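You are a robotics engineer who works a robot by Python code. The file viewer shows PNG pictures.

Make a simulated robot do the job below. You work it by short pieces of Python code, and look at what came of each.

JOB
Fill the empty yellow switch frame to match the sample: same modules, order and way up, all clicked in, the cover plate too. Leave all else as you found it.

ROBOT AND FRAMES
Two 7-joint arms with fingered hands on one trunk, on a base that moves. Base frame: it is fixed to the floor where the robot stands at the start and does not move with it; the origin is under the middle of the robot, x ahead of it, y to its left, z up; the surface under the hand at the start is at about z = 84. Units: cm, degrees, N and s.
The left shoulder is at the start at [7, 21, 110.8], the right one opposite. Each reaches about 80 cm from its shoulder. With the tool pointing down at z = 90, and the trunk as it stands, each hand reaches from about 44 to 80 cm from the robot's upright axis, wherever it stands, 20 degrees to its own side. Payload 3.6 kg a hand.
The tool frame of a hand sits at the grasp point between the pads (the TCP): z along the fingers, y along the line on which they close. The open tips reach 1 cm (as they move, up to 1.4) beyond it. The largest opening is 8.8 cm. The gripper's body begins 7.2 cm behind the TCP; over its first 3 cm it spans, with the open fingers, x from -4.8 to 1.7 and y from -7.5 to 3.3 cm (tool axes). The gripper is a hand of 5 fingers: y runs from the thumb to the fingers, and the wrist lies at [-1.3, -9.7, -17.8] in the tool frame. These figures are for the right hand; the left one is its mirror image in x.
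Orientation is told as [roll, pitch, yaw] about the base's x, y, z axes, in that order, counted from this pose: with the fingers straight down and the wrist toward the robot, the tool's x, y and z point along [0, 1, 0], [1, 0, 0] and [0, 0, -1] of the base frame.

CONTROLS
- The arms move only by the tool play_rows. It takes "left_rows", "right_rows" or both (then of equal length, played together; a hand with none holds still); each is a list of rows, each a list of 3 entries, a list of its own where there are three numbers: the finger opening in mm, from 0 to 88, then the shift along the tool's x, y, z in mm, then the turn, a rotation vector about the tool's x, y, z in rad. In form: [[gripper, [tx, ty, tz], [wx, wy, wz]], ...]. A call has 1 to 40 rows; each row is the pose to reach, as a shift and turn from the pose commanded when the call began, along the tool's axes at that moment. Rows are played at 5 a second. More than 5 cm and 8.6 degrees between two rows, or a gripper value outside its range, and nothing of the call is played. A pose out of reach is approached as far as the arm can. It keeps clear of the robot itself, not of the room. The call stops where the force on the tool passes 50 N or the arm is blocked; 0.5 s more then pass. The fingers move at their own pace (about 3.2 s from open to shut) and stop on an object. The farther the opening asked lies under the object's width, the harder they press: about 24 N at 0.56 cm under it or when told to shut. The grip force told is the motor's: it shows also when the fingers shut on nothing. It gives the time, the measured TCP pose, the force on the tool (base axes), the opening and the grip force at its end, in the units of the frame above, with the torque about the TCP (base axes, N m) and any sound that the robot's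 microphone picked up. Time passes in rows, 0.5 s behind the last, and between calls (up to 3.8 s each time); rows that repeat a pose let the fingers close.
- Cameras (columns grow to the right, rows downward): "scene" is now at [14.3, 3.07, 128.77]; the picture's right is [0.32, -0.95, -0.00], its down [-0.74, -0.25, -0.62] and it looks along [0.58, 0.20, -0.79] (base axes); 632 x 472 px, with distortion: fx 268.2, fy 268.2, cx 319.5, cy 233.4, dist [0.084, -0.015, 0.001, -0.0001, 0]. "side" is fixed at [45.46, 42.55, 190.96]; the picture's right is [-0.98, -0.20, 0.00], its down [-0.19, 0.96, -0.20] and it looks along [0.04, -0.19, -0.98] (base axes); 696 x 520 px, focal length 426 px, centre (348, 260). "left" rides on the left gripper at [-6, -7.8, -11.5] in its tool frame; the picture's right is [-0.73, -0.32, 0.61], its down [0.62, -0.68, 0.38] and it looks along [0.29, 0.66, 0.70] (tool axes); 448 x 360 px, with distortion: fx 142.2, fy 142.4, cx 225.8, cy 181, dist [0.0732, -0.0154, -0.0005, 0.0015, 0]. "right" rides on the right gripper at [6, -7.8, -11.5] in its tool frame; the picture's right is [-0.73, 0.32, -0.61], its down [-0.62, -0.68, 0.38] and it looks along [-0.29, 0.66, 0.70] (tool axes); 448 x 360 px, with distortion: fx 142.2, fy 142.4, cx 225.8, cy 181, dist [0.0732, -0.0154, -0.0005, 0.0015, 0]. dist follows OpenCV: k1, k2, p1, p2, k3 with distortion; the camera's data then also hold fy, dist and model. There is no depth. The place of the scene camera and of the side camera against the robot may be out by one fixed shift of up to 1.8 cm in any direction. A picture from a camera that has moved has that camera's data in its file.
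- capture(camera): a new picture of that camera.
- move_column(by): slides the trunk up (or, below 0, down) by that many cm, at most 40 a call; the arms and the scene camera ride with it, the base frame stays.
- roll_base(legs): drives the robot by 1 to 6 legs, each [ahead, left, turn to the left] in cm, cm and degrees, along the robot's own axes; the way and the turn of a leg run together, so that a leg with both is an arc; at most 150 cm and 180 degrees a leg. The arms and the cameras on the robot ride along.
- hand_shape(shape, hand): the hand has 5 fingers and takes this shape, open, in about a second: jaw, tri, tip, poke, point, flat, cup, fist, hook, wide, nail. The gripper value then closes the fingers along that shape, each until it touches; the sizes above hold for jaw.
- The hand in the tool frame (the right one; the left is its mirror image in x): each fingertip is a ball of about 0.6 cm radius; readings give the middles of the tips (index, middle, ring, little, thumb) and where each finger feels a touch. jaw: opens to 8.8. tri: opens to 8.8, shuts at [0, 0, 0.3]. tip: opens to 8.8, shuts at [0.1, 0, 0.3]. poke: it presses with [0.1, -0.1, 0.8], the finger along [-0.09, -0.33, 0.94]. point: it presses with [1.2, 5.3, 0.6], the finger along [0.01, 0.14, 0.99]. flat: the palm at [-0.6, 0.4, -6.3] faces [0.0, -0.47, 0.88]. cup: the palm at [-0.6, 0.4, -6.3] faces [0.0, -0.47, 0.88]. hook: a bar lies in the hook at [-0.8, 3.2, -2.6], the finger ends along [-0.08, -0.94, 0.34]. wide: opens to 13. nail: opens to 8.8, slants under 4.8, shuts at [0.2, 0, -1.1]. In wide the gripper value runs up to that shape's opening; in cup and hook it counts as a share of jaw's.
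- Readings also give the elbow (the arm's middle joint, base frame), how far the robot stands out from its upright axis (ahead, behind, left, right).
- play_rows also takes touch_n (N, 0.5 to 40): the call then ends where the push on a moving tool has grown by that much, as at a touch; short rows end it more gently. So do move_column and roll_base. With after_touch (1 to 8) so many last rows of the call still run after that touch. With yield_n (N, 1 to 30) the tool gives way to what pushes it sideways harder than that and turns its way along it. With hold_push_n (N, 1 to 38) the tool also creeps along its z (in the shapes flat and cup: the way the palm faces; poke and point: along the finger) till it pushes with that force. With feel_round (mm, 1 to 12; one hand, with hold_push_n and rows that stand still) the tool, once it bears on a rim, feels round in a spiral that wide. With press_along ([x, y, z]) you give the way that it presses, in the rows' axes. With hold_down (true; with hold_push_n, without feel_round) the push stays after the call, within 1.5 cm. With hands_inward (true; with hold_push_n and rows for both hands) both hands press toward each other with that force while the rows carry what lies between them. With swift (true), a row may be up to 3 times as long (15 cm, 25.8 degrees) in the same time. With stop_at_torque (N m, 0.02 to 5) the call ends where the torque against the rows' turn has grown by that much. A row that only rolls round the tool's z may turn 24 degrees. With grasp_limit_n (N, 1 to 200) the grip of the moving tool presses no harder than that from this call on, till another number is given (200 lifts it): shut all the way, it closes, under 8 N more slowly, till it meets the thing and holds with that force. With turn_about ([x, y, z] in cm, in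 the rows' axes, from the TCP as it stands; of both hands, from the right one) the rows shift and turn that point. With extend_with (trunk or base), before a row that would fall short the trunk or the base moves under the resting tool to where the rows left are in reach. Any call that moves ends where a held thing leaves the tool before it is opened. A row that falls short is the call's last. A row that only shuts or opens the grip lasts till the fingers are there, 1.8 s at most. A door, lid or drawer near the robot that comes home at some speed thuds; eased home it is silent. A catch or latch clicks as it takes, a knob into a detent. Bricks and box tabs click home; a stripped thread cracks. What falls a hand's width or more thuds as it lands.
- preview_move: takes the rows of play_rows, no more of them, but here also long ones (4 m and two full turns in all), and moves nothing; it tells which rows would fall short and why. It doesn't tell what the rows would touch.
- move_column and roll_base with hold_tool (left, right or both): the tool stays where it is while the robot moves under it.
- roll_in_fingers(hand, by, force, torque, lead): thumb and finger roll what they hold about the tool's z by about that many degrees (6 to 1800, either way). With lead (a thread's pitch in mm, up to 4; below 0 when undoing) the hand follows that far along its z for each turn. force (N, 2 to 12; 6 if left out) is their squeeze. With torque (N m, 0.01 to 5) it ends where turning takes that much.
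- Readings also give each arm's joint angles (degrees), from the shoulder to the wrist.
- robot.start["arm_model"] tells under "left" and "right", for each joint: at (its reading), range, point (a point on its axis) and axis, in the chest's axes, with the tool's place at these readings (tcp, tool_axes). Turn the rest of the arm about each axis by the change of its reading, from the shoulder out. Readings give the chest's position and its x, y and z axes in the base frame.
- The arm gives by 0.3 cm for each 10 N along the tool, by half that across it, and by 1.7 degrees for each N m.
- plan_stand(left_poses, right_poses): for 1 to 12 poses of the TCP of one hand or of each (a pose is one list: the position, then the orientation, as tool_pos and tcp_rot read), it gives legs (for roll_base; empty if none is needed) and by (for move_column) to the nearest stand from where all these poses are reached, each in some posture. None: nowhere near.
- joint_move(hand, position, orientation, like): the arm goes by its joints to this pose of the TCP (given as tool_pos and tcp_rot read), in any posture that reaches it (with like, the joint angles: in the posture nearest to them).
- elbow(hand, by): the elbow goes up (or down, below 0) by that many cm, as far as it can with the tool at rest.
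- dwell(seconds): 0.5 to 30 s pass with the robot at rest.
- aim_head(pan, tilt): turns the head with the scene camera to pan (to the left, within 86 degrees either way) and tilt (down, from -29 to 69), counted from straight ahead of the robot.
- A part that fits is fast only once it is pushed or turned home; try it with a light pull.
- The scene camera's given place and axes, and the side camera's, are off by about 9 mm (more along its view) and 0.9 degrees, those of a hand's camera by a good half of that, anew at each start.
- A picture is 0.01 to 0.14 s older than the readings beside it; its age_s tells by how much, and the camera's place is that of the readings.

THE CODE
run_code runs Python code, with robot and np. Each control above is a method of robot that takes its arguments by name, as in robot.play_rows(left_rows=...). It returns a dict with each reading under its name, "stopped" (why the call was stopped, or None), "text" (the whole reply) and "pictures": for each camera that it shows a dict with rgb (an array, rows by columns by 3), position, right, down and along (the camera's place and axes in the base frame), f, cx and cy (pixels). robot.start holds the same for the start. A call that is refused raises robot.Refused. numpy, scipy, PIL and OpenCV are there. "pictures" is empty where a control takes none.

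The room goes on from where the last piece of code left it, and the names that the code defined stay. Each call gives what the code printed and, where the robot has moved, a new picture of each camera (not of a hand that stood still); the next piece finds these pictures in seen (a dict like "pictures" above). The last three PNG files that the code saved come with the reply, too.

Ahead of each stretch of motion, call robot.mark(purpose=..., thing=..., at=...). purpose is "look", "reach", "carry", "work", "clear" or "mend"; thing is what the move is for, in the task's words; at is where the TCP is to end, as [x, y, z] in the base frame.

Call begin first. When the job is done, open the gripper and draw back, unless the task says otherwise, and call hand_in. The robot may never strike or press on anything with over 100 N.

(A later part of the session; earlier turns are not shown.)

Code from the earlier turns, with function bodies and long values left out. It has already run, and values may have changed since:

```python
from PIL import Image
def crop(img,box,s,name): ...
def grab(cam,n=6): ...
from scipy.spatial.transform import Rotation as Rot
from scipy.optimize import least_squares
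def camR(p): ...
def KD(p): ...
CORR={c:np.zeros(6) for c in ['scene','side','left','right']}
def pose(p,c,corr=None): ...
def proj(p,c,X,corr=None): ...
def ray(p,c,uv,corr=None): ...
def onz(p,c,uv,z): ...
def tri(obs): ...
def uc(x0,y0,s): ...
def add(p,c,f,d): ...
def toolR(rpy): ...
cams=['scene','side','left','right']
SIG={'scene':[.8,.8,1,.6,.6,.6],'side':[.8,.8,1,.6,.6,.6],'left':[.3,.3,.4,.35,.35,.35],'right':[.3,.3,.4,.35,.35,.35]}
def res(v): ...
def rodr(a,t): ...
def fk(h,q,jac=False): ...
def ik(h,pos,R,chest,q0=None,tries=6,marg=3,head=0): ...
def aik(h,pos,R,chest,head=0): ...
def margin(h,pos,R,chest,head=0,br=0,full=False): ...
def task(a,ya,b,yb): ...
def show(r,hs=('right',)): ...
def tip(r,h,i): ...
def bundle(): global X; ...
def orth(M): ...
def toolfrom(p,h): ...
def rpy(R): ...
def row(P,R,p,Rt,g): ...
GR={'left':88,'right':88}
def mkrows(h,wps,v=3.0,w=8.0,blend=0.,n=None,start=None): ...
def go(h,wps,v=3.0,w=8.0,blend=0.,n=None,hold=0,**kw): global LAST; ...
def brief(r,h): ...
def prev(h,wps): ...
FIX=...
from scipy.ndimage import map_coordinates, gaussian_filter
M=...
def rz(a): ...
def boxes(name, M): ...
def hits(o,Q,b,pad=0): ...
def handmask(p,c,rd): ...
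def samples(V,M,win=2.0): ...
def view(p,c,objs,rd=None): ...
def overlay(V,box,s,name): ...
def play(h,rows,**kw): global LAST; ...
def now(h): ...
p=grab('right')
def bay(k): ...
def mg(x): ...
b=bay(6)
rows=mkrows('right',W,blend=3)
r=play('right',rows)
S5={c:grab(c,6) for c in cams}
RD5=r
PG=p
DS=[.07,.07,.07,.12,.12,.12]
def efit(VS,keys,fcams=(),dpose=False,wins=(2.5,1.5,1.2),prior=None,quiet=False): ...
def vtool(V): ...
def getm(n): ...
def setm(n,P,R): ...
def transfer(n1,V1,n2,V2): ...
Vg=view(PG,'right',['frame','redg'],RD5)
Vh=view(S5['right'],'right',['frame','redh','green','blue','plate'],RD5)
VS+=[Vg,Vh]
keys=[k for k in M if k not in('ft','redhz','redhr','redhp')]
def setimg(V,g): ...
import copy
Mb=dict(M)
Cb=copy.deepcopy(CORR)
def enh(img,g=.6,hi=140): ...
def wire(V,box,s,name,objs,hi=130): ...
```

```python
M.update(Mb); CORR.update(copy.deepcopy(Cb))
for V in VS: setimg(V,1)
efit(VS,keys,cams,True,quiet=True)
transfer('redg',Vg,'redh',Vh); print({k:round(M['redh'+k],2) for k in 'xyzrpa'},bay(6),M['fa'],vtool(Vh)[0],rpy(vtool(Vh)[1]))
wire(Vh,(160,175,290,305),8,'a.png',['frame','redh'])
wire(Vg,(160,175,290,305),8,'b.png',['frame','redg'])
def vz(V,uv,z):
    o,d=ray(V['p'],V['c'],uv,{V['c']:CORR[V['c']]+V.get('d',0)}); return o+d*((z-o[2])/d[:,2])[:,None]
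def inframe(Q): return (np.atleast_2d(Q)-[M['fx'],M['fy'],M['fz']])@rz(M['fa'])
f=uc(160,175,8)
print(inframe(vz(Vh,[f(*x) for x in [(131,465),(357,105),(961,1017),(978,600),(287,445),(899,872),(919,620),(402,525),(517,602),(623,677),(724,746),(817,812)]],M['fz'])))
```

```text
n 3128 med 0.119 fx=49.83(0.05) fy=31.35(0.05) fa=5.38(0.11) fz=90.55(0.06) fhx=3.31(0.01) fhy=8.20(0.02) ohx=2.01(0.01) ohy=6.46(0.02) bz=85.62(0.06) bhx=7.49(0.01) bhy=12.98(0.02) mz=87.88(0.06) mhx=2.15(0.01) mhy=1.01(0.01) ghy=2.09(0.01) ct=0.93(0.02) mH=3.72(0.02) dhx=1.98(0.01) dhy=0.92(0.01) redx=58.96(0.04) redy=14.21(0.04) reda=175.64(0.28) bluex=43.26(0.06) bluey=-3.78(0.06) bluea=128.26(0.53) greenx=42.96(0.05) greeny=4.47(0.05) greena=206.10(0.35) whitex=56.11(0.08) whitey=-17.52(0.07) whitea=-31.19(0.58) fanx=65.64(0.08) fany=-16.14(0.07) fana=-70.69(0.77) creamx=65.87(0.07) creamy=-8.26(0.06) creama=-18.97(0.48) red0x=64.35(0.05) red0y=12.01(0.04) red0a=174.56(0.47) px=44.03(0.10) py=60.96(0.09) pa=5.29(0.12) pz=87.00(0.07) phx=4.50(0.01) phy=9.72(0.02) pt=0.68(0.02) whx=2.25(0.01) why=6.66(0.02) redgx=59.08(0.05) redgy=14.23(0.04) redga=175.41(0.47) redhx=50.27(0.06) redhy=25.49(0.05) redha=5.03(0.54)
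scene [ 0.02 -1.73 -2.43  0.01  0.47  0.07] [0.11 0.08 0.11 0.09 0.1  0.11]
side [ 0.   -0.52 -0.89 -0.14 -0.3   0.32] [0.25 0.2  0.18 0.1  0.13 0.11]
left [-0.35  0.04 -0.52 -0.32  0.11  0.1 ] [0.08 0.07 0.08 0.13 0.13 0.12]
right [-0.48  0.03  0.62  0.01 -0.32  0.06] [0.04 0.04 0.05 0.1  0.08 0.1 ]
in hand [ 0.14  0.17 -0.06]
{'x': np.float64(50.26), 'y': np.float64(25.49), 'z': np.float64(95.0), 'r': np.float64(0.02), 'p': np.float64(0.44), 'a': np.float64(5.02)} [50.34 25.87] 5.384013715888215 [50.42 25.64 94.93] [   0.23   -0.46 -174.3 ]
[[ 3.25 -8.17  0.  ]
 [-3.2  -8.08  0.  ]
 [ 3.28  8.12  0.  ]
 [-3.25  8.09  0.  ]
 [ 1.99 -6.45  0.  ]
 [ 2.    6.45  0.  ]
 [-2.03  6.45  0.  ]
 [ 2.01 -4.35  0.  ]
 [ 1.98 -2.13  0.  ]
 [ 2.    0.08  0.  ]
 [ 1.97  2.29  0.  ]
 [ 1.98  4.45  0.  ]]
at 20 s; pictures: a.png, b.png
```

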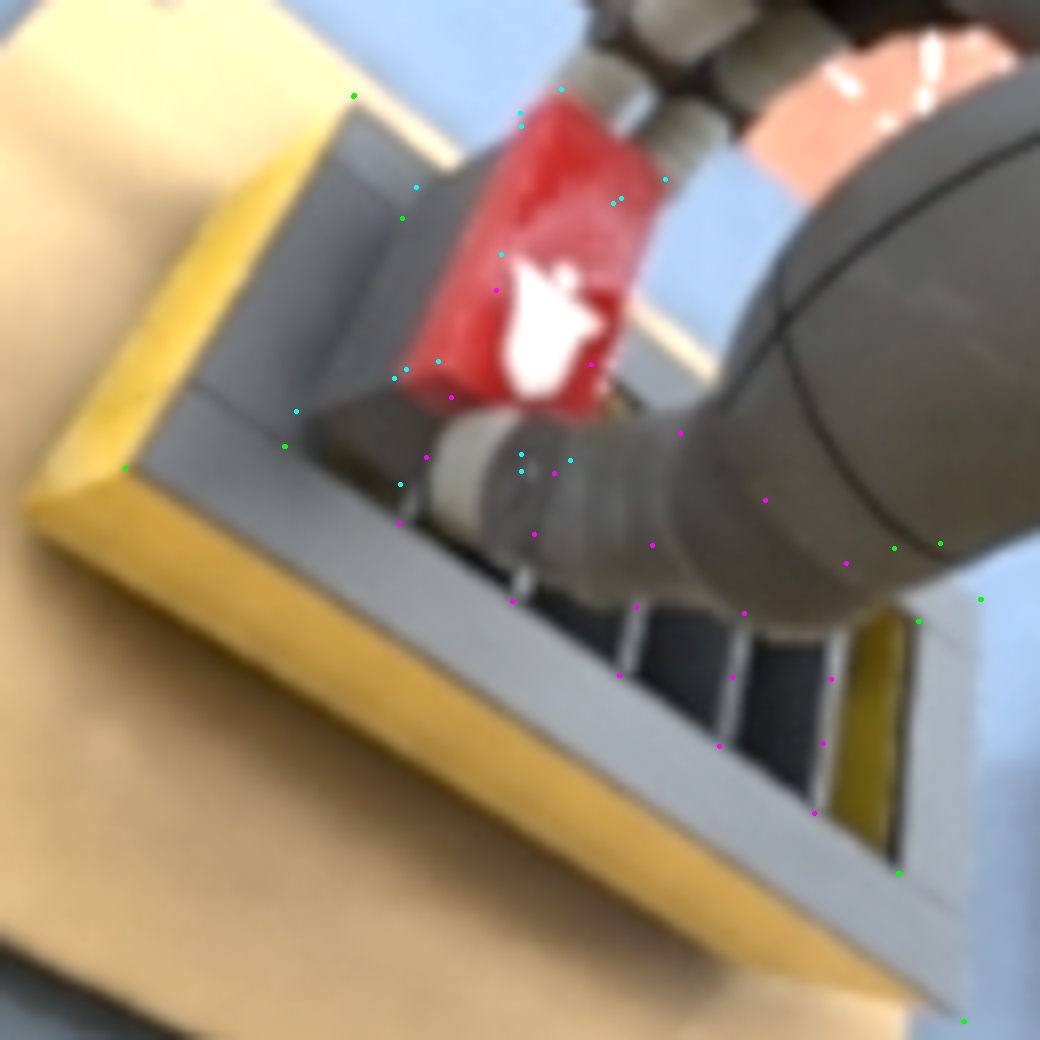

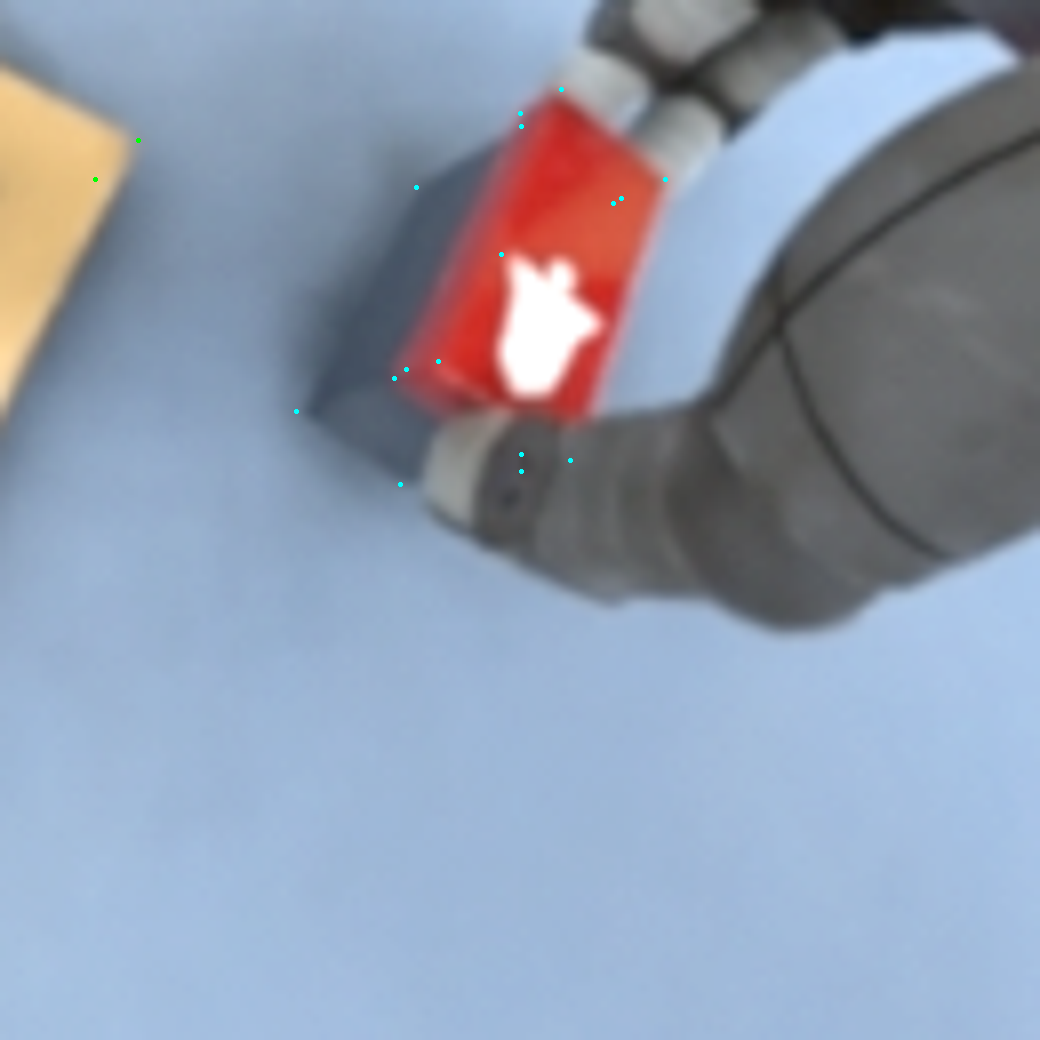

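```python
def relrows(h,steps):
    P,R=now(h); out=[]
    for s in steps:
        s=list(s)+[0,GR[h]][len(s)-3:]
        w=np.radians(s[3] if np.ndim(s[3]) else [0,0,s[3]])
        out.append([float(s[4]),(10*R.T@np.array(s[:3],float)).tolist(),(R.T@w).tolist()])
    return out
def rel(h,steps,**kw): return play(h,relrows(h,steps),**kw)
r=rel('right',[(.10,.35,-z,.3) for z in (.15,.35,.55,.75,1,1.3,1.7,2.1,2.5,2.9,3.2,3.5)],touch_n=4)
p=grab('right'); V=view(p,'right',['frame','redh'],r); transfer('redg',Vg,'redh',V)
efit([V],['redhx','redhy','redha'],(),True); print(vtool(V)[0],M['redhz'])
wire(V,(130,175,290,305),7,'a.png',['frame','redh'])
```

```text
t 22.8 stop stopped in row 10 (right hand): the force on the tool changed by as much as was asked; the commanded pose now lies on the row's line, as far along as the tool got | pos [50.4, 26.12, 93.06] [50.38 26.13 93.08] rot [-0.3, -0.2, -174.1] [  -0.36   -0.2  -174.07] F [-0.1, 0.2, -3.5] T [-0.01, 0.04, 0.03] w 3.64 g 16.0 q [90.0, -0.2, -135.7, 63.4, -37.6, 78.0, 35.9] tips [[0.73, 2.65, 0.29], [-0.9, 2.59, 0.29], [-2.16, -0.44, -5.51], [-3.12, -0.41, -5.9], [0.1, -2.53, 0.19]] chest [6.85, 29.68, 130.88] {'right_touch': [[0.66, 2.3, 0.24], [-0.85, 2.27, 0.32], None, None, [-0.08, -2.08, 0.15]], "right joints allow a turn about the tool's z of": [280.0, -250.0], 'stopped in row 10 (right hand)': "the force on the tool changed by as much as was asked; the commanded pose now lies on the row's line, as far along as the tool got"}
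in hand [ 0.14  0.17 -0.06]
n 173 med 0.178 redhx=50.42(0.03) redhy=25.77(0.01) redha=4.80(0.52)
right [-0.2   0.05 -0.03  0.02 -0.11  0.17]
[50.5  26.   92.96] 93.16671107535001
at 23 s; pictures: scene, right, side, a.png
```

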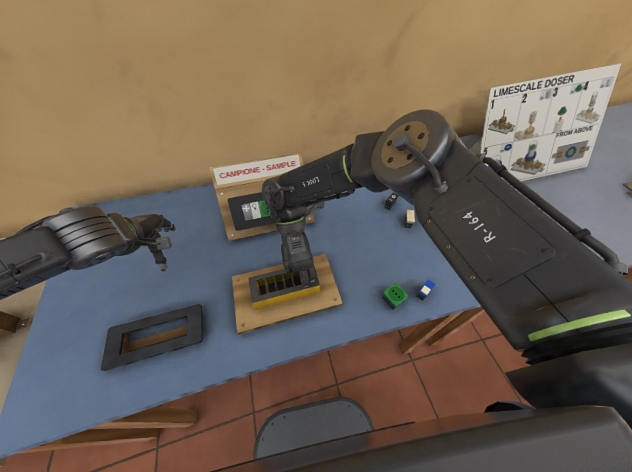

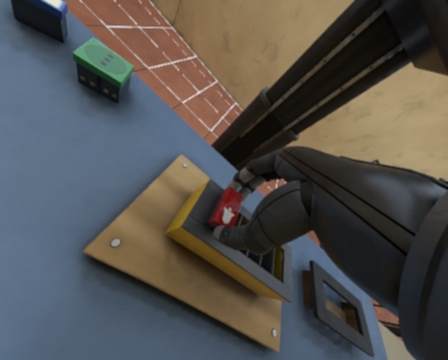

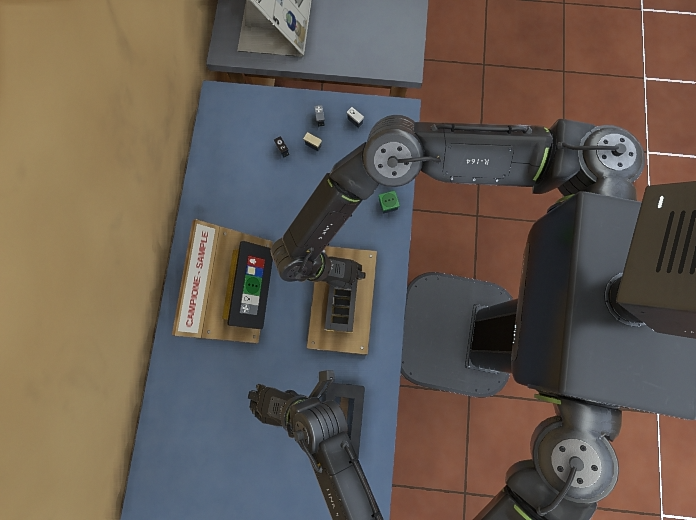

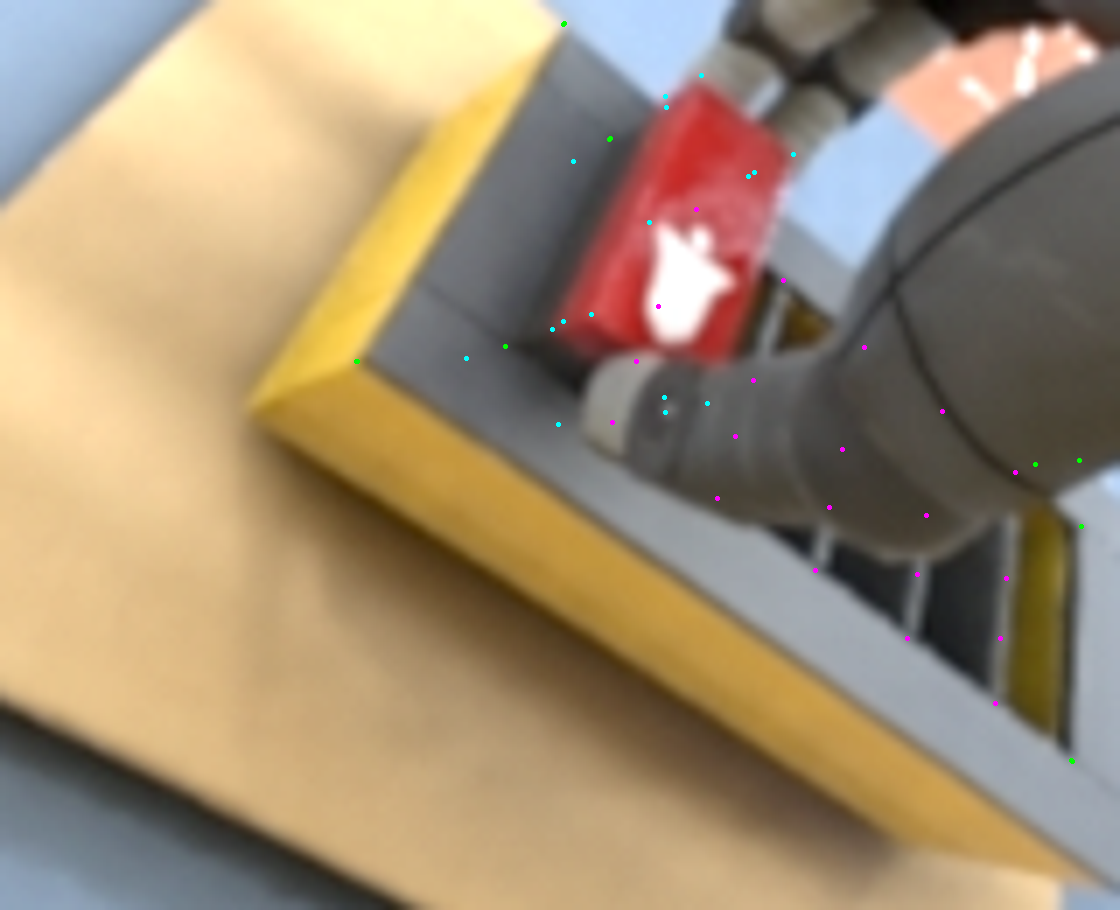

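```python
robot.mark(purpose='work',thing='red bell module',at=[50.4,26.0,91.4])
r=rel('right',[(-.06,0,-z) for z in (.2,.45,.7,.95,1.2,1.4,1.55,1.55,1.55)],touch_n=16)
p=grab('right'); V=view(p,'right',['frame','redh'],r); transfer('redg',Vg,'redh',V)
efit([V],['redhx','redhy','redha'],(),True); print(vtool(V)[0],M['redhz'])
wire(V,(130,175,290,305),7,'a.png',['frame','redh'])
```

```text
t 24.8 stop None | pos [50.34, 26.09, 91.89] [50.34 26.13 91.94] rot [-0.3, -0.2, -174.1] [  -0.29   -0.22 -174.09] F [-0.9, 0.0, 9.0] T [-0.01, 0.03, 0.05] w 3.63 g 15.9 q [87.9, -1.0, -135.9, 60.8, -38.0, 78.2, 35.0] tips [[0.73, 2.65, 0.29], [-0.9, 2.59, 0.29], [-2.16, -0.44, -5.51], [-3.12, -0.41, -5.9], [0.1, -2.53, 0.19]] chest [6.6, 29.7, 130.78] {'left_mean force': [-0.37, 0.53, -0.14], 'right_mean force': [-1.01, 0.08, 8.92], 'right_touch': [[0.71, 2.23, 0.34], [-0.84, 2.32, 0.31], None, None, [-0.05, -2.11, 0.24]], "right joints allow a turn about the tool's z of": [280.0, -250.0]}
in hand [ 0.14  0.17 -0.06]
n 169 med 0.195 redhx=50.36(1.00) redhy=25.93(0.09) redha=5.24(0.60)
right [-0.17  0.08  0.02  0.05 -0.12  0.1 ]
[50.45 26.07 91.83] 92.0565983471727
at 25 s; pictures: scene, right, side, a.png
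```

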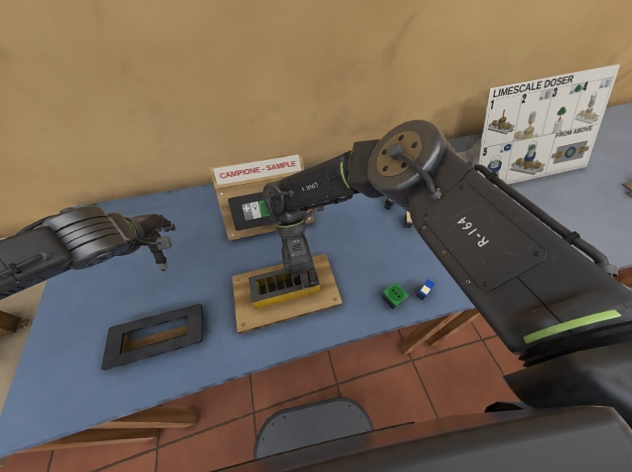

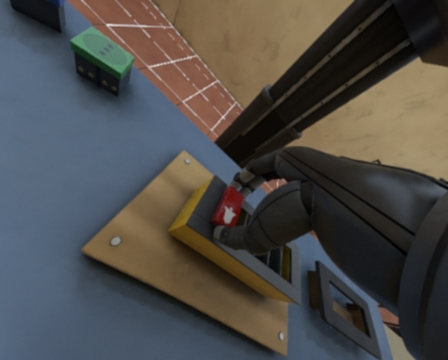

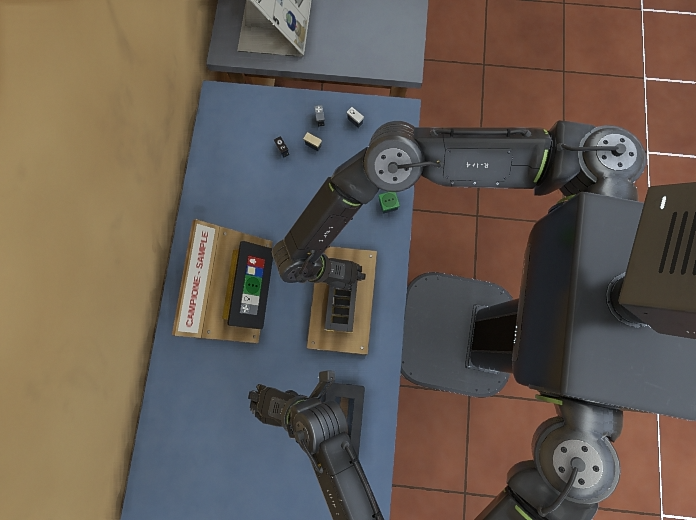

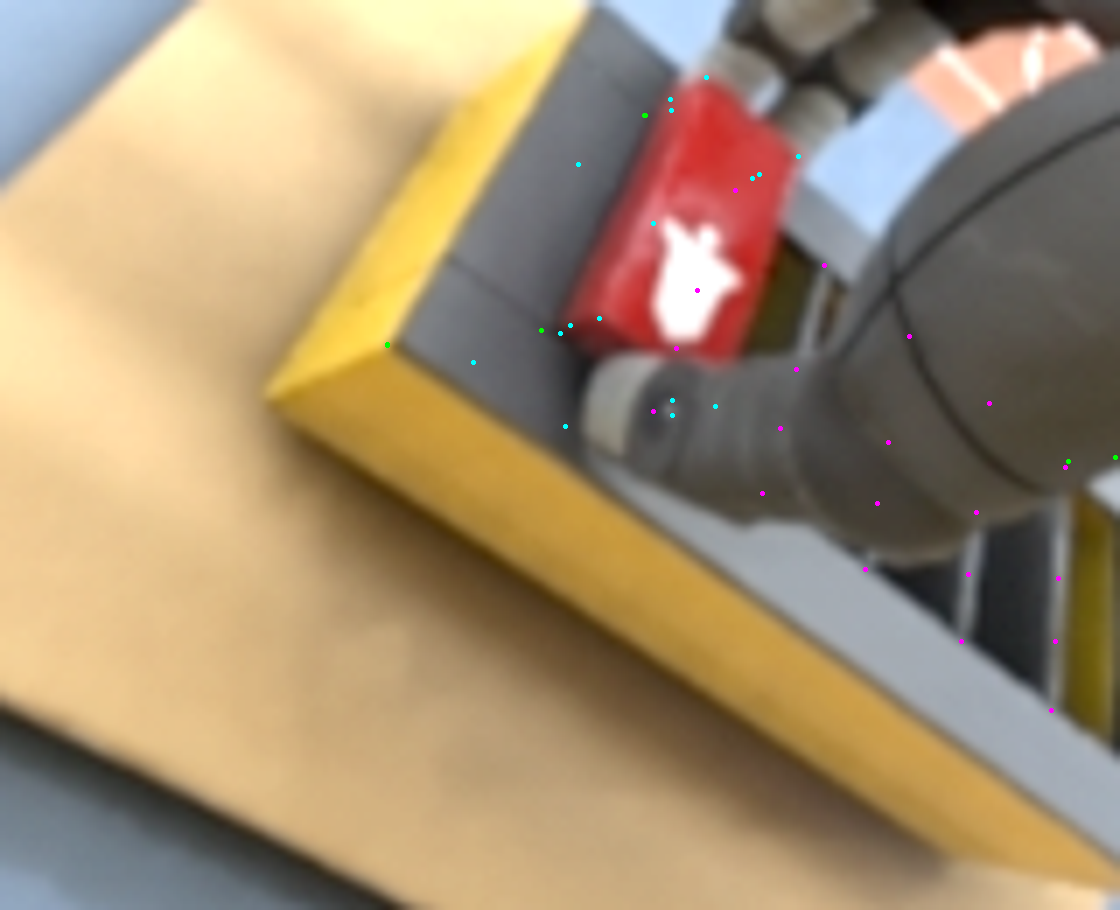

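```python
r=rel('right',[(0,0,-z) for z in (.15,.3,.45,.6,.75,.75,.75)],touch_n=16,grasp_limit_n=24)
p=grab('right'); V=view(p,'right',['frame','redh'],r); transfer('redg',Vg,'redh',V)
efit([V],['redhy'],(),True); print(vtool(V)[0],M['redhz'])
wire(V,(130,175,290,305),7,'a.png',['frame','redh'])
```

```text
t 26.4 stop None | pos [50.34, 26.14, 91.59] [50.35 26.21 91.61] rot [-0.3, -0.1, -174.0] [  -0.33   -0.18 -173.97] F [0.6, -0.9, 23.8] T [-0.01, 0.1, 0.05] w 3.48 g 20.3 q [86.5, -0.7, -134.4, 59.7, -39.9, 78.9, 35.3] tips [[0.87, 2.6, 0.32], [-0.72, 2.68, 0.29], [-2.16, -0.44, -5.51], [-3.12, -0.41, -5.9], [0.1, -2.53, 0.19]] chest [6.45, 29.78, 130.92] {'left_mean force': [0.19, -0.25, 0.5], 'right_mean force': [0.24, -0.83, 22.25], 'right_touch': [[0.79, 2.43, 0.56], [-0.77, 2.27, 0.48], None, None, [-0.01, -2.3, 0.41]], "right joints allow a turn about the tool's z of": [270.0, -200.0]}
in hand [ 0.14  0.17 -0.06]
n 170 med 0.198 redhy=25.98(0.01)
right [-0.19 -0.05 -0.07  0.03 -0.12  0.21]
[50.46 26.06 91.55] 91.68806684964105
at 26 s; pictures: scene, side, a.png
```

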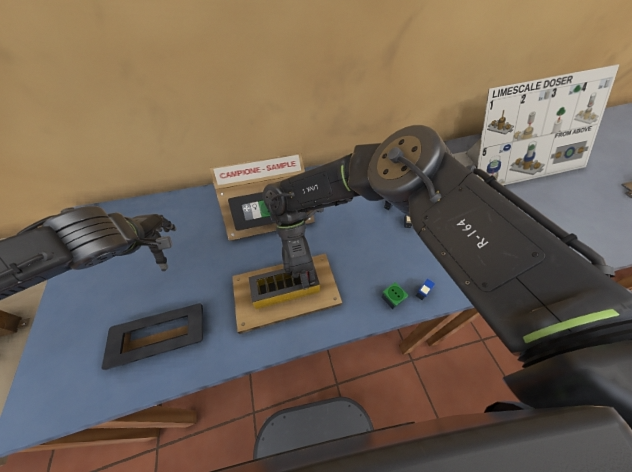

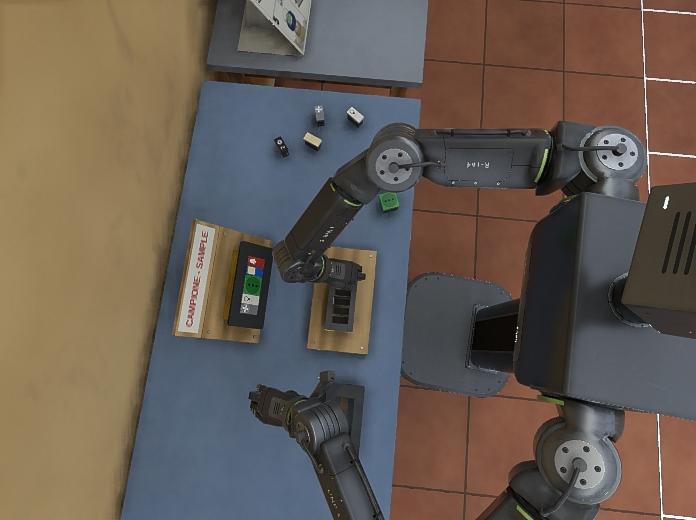

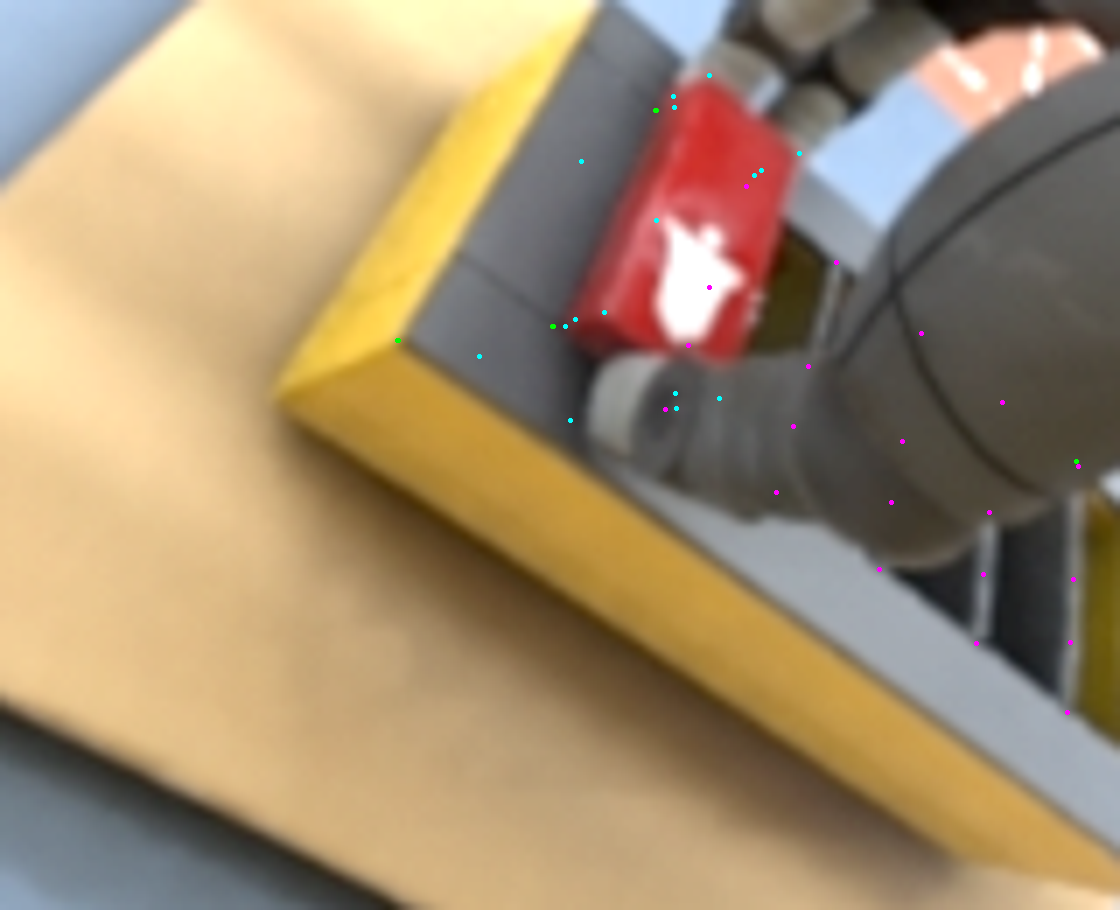

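```python
r=rel('right',[(0,0,.6,0,30),(0,0,.6,0,52),(0,0,1.5,0,52),(0,-.1,2.6,0,52),(0,-.1,2.6,0,0)])
p=grab('right'); V=view(p,'right',['frame','redi'],r); setm('redi',np.r_[bay(6),91.8],rz(M['fa']))
efit([V],['rediz'],(),True); print(vtool(V)[0])
wire(V,(130,175,290,305),7,'a.png',['frame','redi'])
```

```text
t 32.1 stop None | pos [50.47, 25.85, 93.31] [50.41 25.98 93.36] rot [-0.3, -0.2, -174.1] [  -0.29   -0.23 -174.12] F [-0.4, 0.2, -0.3] T [-0.01, 0.01, 0.01] w 0.0 g 3.1 q [89.4, 0.9, -133.6, 63.7, -39.7, 78.9, 36.9] tips [[0.6, 0.16, 0.29], [-0.76, 0.17, 0.34], [-2.07, -0.51, -5.2], [-3.06, -0.65, -5.6], [-0.06, -0.34, 0.23]] chest [6.76, 29.71, 130.83] {"right joints allow a turn about the tool's z of": [110.0, -250.0]}
n 146 med 0.177 rediz=91.15(0.09)
right [-0.31  0.   -0.09  0.02 -0.1   0.05]
[50.54 25.86 93.26]
at 32 s; pictures: scene, right, side, a.png
```

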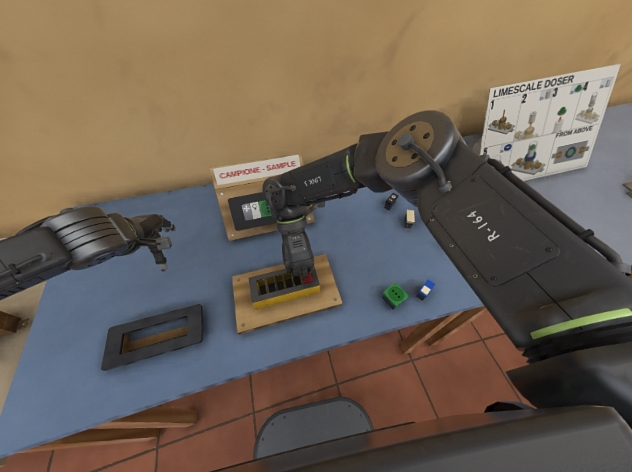

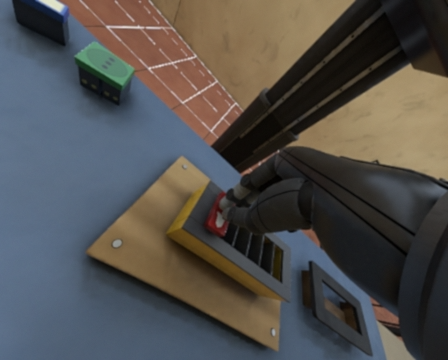

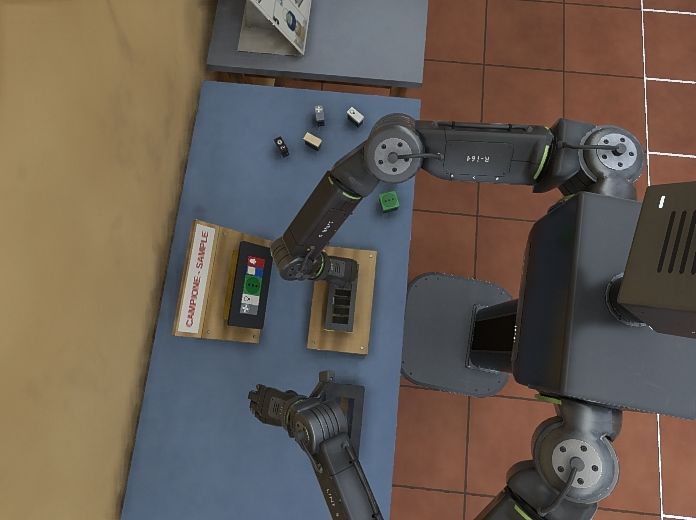

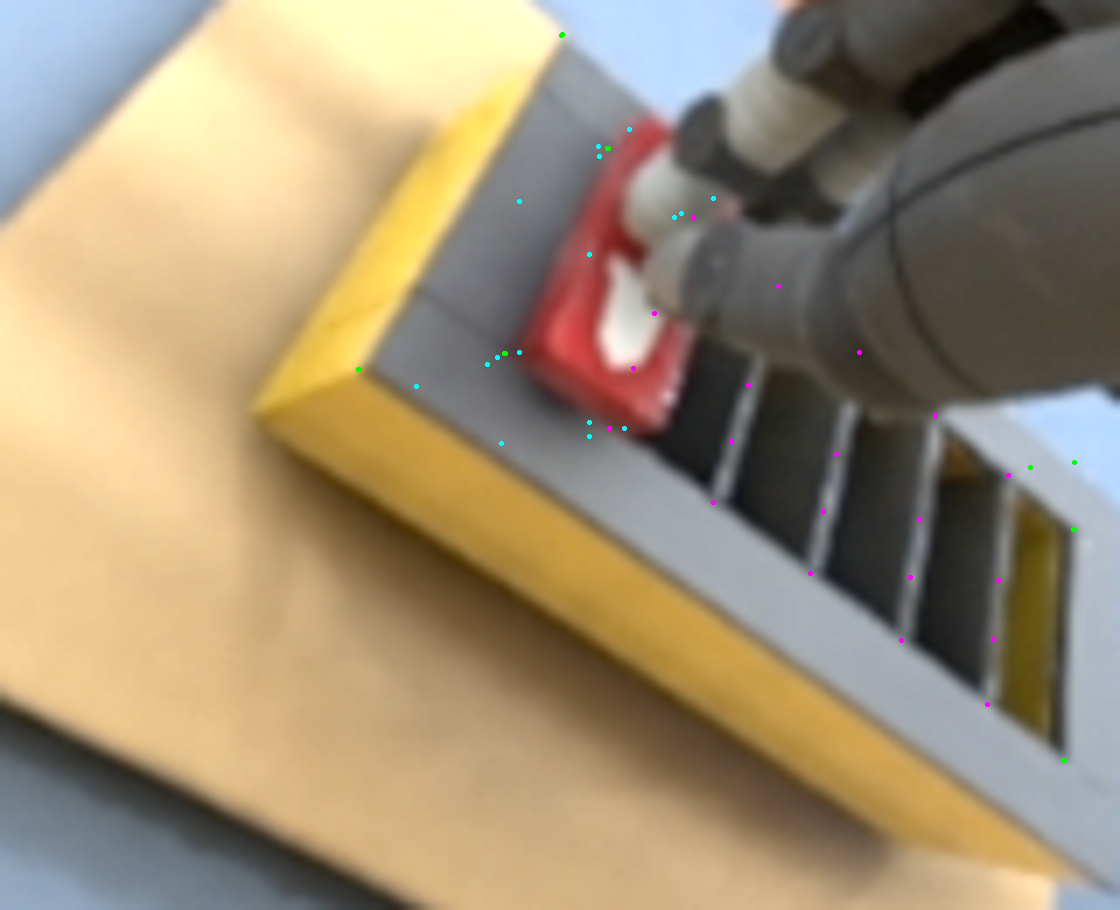

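```python
Pbefore=p
r=rel('right',[(-.1,0,-z) for z in (.4,.7,.9,1.1,1.3,1.5,1.7,1.9)],touch_n=30)
print(r['text'][-500:])
p=grab('right'); V=view(p,'right',['frame'],r)
efit([V],[],(),True); print(vtool(V)[0]); M['rediz']=91.45
wire(V,(130,175,290,305),7,'a.png',['frame','redi'])
```

```text
t 34.4 stop None | pos [49.94, 25.74, 92.38] [50.02 25.84 92.39] rot [-0.2, -0.2, -174.2] [  -0.23   -0.22 -174.21] F [-3.7, -4.9, 22.9] T [-0.08, 0.03, -0.03] w 0.0 g 24.1 q [87.7, 0.3, -133.9, 61.9, -40.2, 78.9, 36.4] tips [[0.56, -0.2, 0.14], [-0.88, 0.02, 0.16], [-2.09, -0.28, -5.44], [-3.11, -0.46, -6.03], [0.0, 0.13, -0.05]] chest [6.29, 29.51, 130.89] {'right_touch': [[0.25, 0.01, 0.4], None, None, None, None], "right joints allow a turn about the tool's z of": [110.0, -250.0], 'heard': 'snap'}
05]]
right_touch: [[0.25, 0.01, 0.4], -, -, -, -]
right_joint angles: [87.7, 0.3, -133.9, 61.9, -40.2, 78.9, 36.4]
right_elbow: [43.94, 10.37, 127.91]
right joints allow a turn about the tool's z of: [110.0, -250.0]
trunk travel left (down, up): [-84.4, 9.6]
robot x, y, heading: [6.55, 29.52, 0.4]
stands out: [59.5, 26.7, 53.9, 27.6]
chest position: [6.29, 29.51, 130.89]
chest axes: [[1.0, 0.0007, 0.0001], [-0.0007, 1.0, -0.0002], [-0.0001, 0.0002, 1.0]]
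head pan, tilt: [-10.0, 55.0]
heard: snap
n 170 med 0.112 
right [-0.19 -0.02 -0.09  0.17 -0.12  0.21]
[50.2  25.73 92.34]
at 34 s; pictures: scene, right, side, a.png
```

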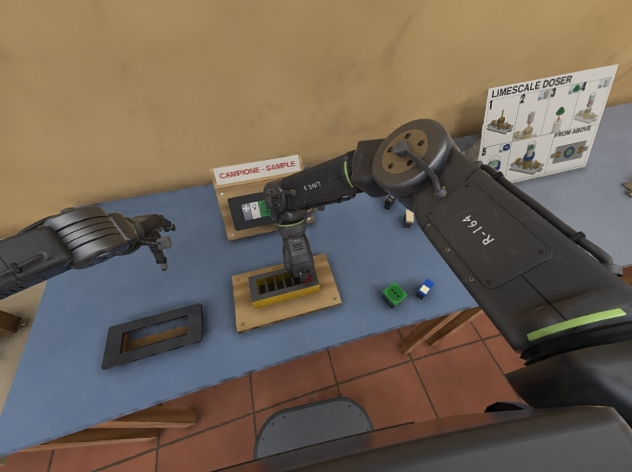

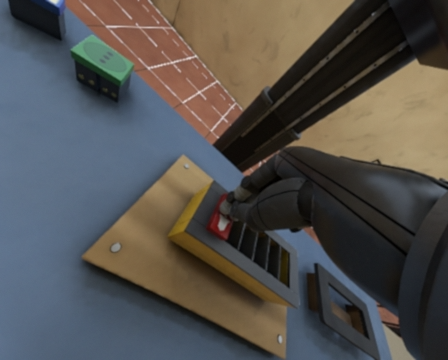

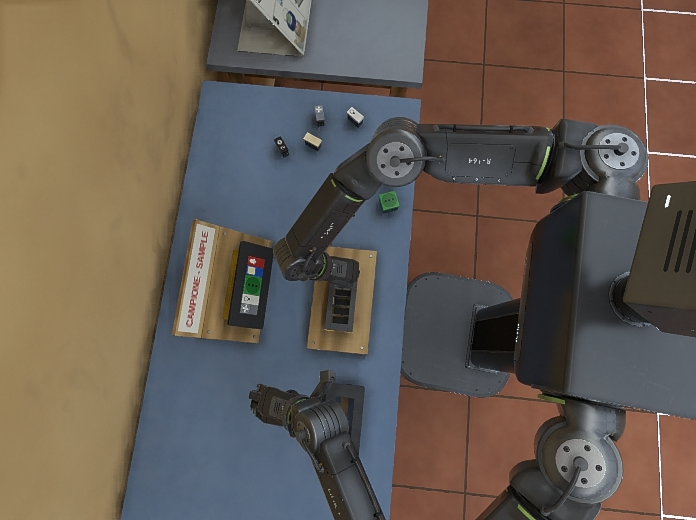

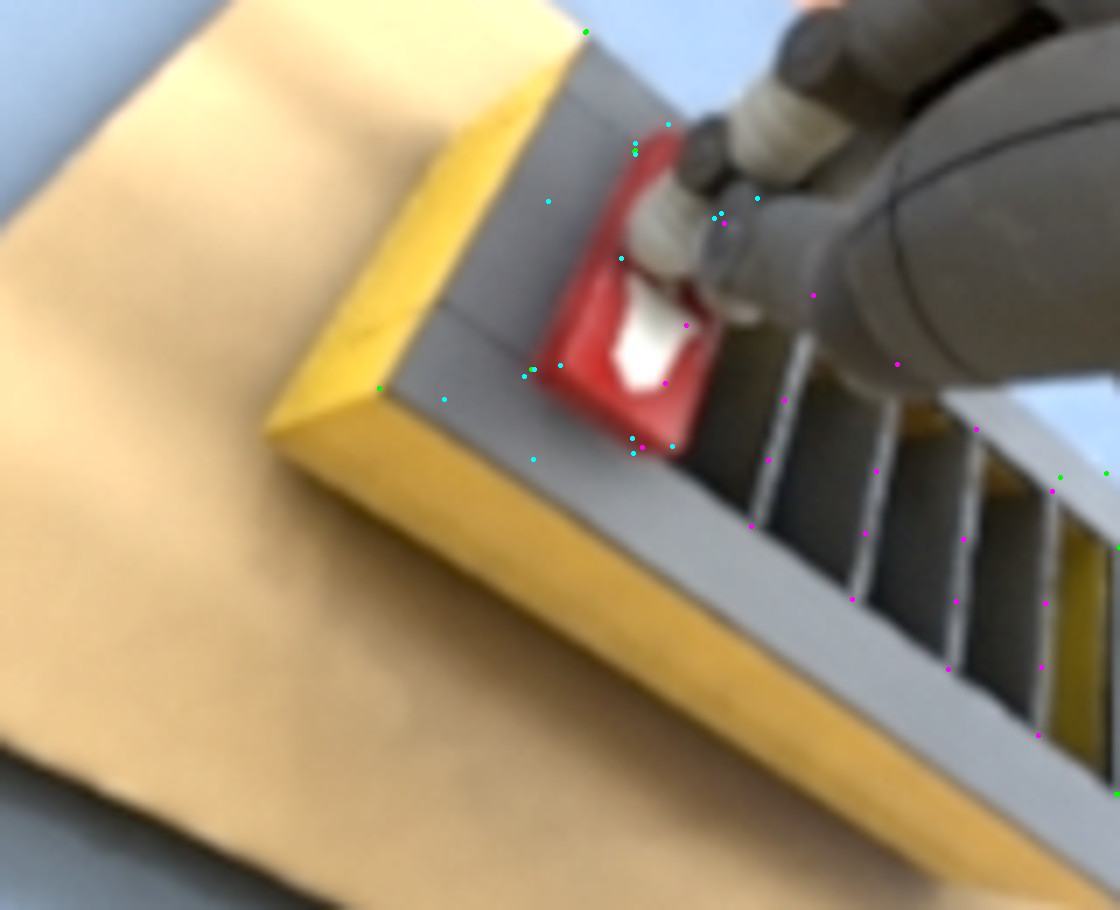

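```python
bx,by,ba=M['bluex'],M['bluey'],M['bluea']-180
W=[[50.2,25.7,94.3,0,0,-174,8],[46,15,94.5,0,0,-125,30],[46,5,93,0,0,-85,56],[bx,by,90.3,0,0,ba,56]]
rows=mkrows('right',W,blend=2); print(len(rows),robot.preview_move(right_rows=rows)['text'])
b=bay(5)
prev('right',W+[[bx,by,87.7,0,0,ba],[bx,by,90,0,0,ba],[47,2,93.5,0,0,-70],[46.5,15,95.5,0,0,-120],[b[0],b[1],95.8,0,0,-174.6],[b[0],b[1],91.3,0,0,-174.6]])
```

```text
18 every row is in reach
right fingertips at the last pose, as now bent (base frame): [[43.8, -3.2, 89.3], [42.8, -4.2, 89.3], [41.6, -4.8, 95.0], [40.7, -5.2, 95.4], [43.5, -3.8, 89.5]]
every row is in reach
right fingertips at the last pose, as now bent (base frame): [[50.6, 27.5, 90.2], [50.2, 28.9, 90.2], [50.4, 30.2, 95.9], [50.5, 31.3, 96.3], [50.2, 28.1, 90.4]]
at 34 s; pictures: scene, side
```

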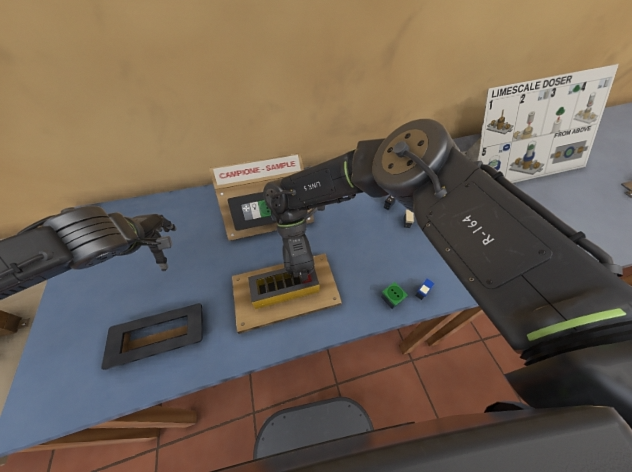

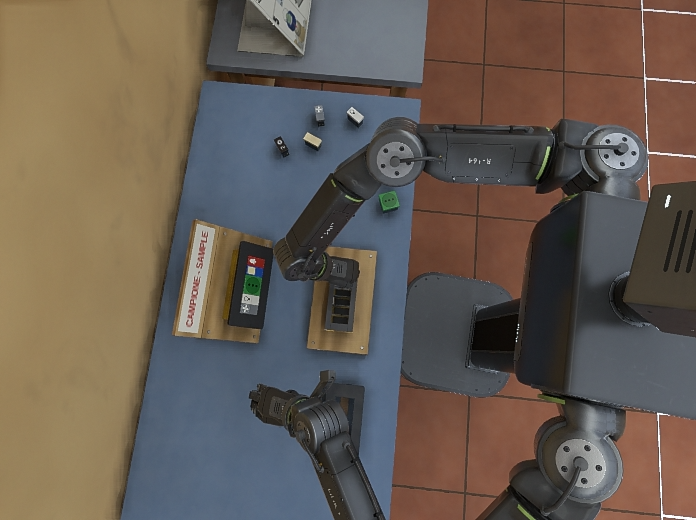

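```python
def liftrows(h,start,lifts,wps,**kw):
    P,R=start; rows=[row(P,R,P+[0,0,l],R,GR[h]) for l in lifts]
    off=np.array(rows[-1][1])
    return rows+[[g,(np.array(t)+off).tolist(),w] for g,t,w in mkrows(h,wps,start=(P+[0,0,lifts[-1]],R),**kw)]
robot.mark(purpose='reach',thing='blue pilot-light module',at=[bx,by,87.7])
rows=liftrows('right',(np.array([50.31,25.98,91.46]),toolR([-.29,-.23,-174.12])),[1.2,2.4],W[1:],blend=2)
r=play('right',rows)
def locate(n,r,others=(),box=(130,150,300,300)):
    p=grab('right'); V=view(p,'right',[n]+list(others),r); old=[M[n+k] for k in 'xya']
    efit([V],[n+k for k in 'xya'],wins=(3.5,2,1.2)); print('was',np.round(old,2),'tool',vtool(V)[0],rpy(vtool(V)[1]))
    overlay(V,box,6,'a.png'); return V
V=locate('blue',r)
```

```text
t 39.0 stop None | pos [43.15, -3.91, 90.52] [43.15 -3.9  90.52] rot [0.1, -0.4, -51.8] [  0.08  -0.38 -51.84] F [0.2, -0.7, -0.2] T [0.0, 0.08, -0.03] w 5.83 g 0.0 q [92.3, 58.8, -146.6, 126.1, -155.5, 77.3, -33.0] tips [[0.79, 3.39, 0.38], [-0.64, 3.41, 0.29], [-2.12, -0.45, -4.75], [-3.04, -0.68, -5.2], [-0.01, -3.48, 0.32]] chest [6.73, 29.59, 130.81] {"right joints allow a turn about the tool's z of": [250.0, -10.0]}
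n 43 med 0.224 bluex=43.27(0.01) bluey=-3.85(0.01) bluea=126.07(0.60)
was [ 43.26  -3.78 128.26] tool [43.15 -3.89 90.51] [  0.07  -0.36 -51.89]
at 39 s; pictures: scene, right, side, a.png
```

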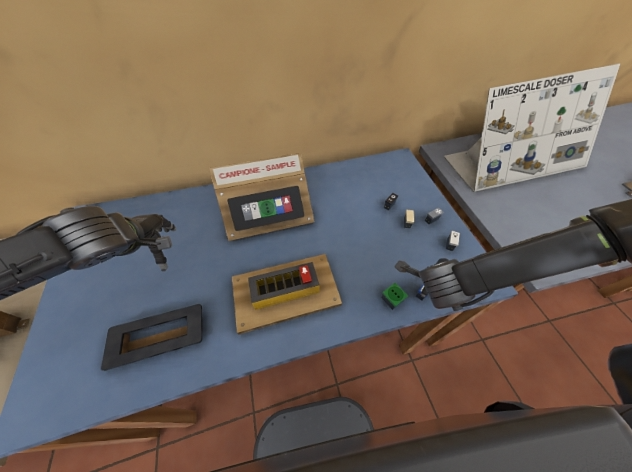

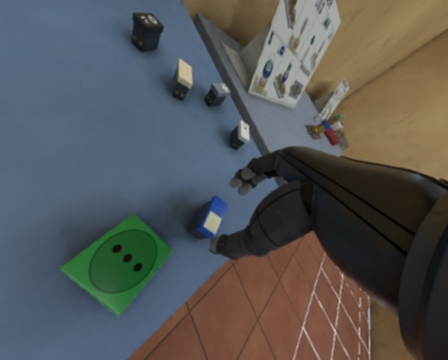

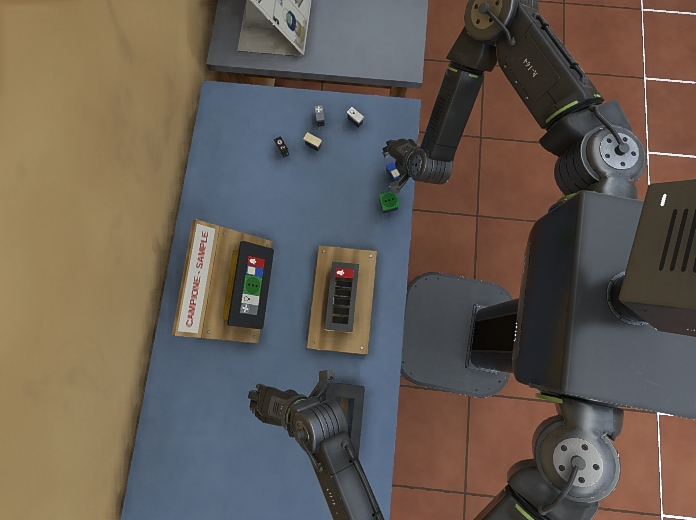

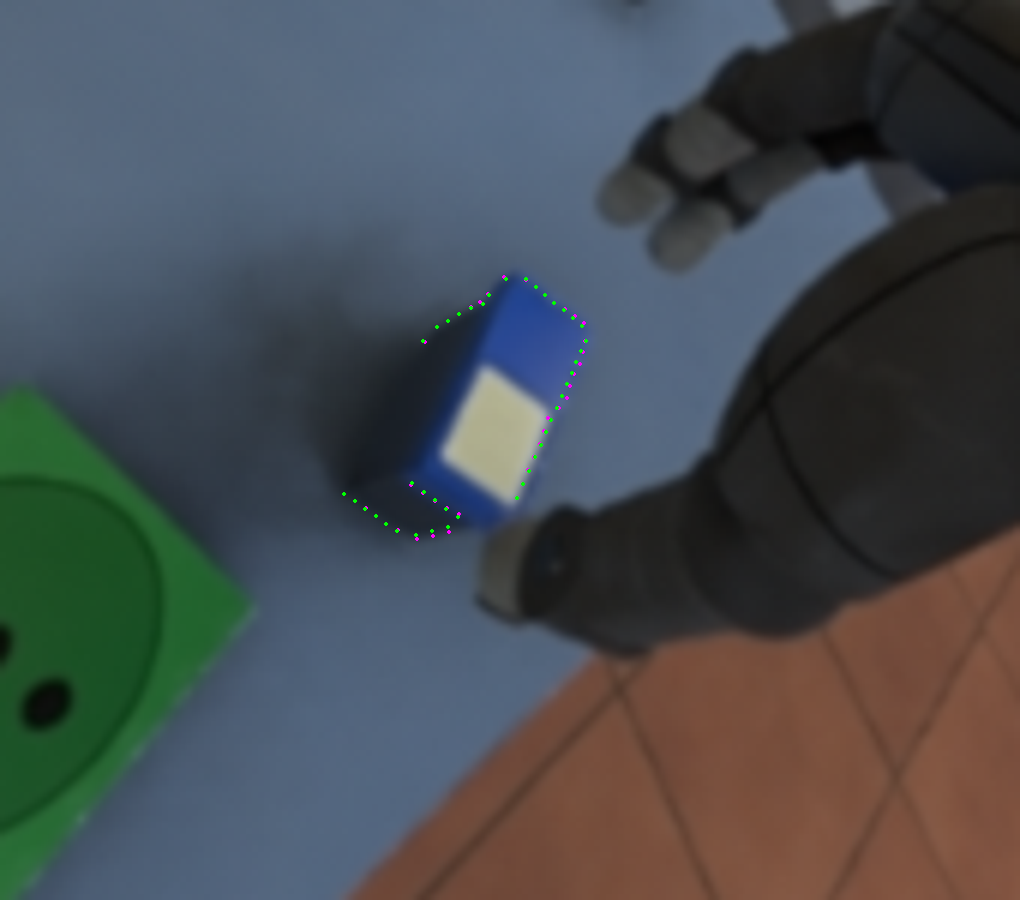

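```python
def pinch(n,V,yaw):
    P,R=vtool(V); Rt=toolR([0,0,yaw]); tgt=getm(n)[0]-Rt@np.array([.03,.1,-.08]); d=tgt-P; w=np.degrees(Rot.from_matrix(Rt@R.T).as_rotvec())
    r=rel('right',[(d[0],d[1],d[2]*t,w) for t in (.25,.6,.88,1)]+[(d[0],d[1],d[2],w,30)]*2,grasp_limit_n=16)
    p=grab('right'); Vg=view(p,'right',[n+'g'],r); setm(n+'g',*getm(n))
    efit([Vg],[n+'g'+k for k in 'xya']); P,R=vtool(Vg); print('in hand',R.T@(getm(n+'g')[0]-P),rpy(R))
    wire(Vg,(160,165,290,285),8,'a.png',[n+'g']); return Vg
Vb=V; Vb['objs']+=['green','white','cream','fan']
Vg=pinch('blue',V,-52.7)
```

```text
t 42.7 stop None | pos [43.1, -3.77, 87.62] [43.12 -3.69 87.67] rot [-0.5, 0.1, -52.4] [ -0.43   0.14 -52.44] F [-0.7, -0.8, -0.6] T [-0.03, 0.03, -0.01] w 3.59 g 15.6 q [82.0, 58.8, -138.4, 121.3, -157.3, 77.2, -34.5] tips [[0.75, 2.36, 0.26], [-0.86, 2.44, 0.28], [-2.12, -0.43, -5.44], [-3.12, -0.36, -5.9], [0.03, -2.78, 0.18]] chest [6.72, 29.58, 130.8] {'left_mean force': [-0.24, 0.0, -0.03], 'right_mean force': [0.06, 0.0, 0.16], 'right_touch': [[0.67, 1.98, 0.24], [-0.83, 2.02, 0.32], None, None, [-0.04, -2.39, 0.31]], "right joints allow a turn about the tool's z of": [260.0, -10.0]}
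n 25 med 0.145 bluegx=43.20(0.02) bluegy=-3.53(0.03) bluega=122.50(0.78)
in hand [ 0.1  -0.03 -0.16] [ -0.36   0.18 -52.47]
at 43 s; pictures: scene, right, side, a.png
```

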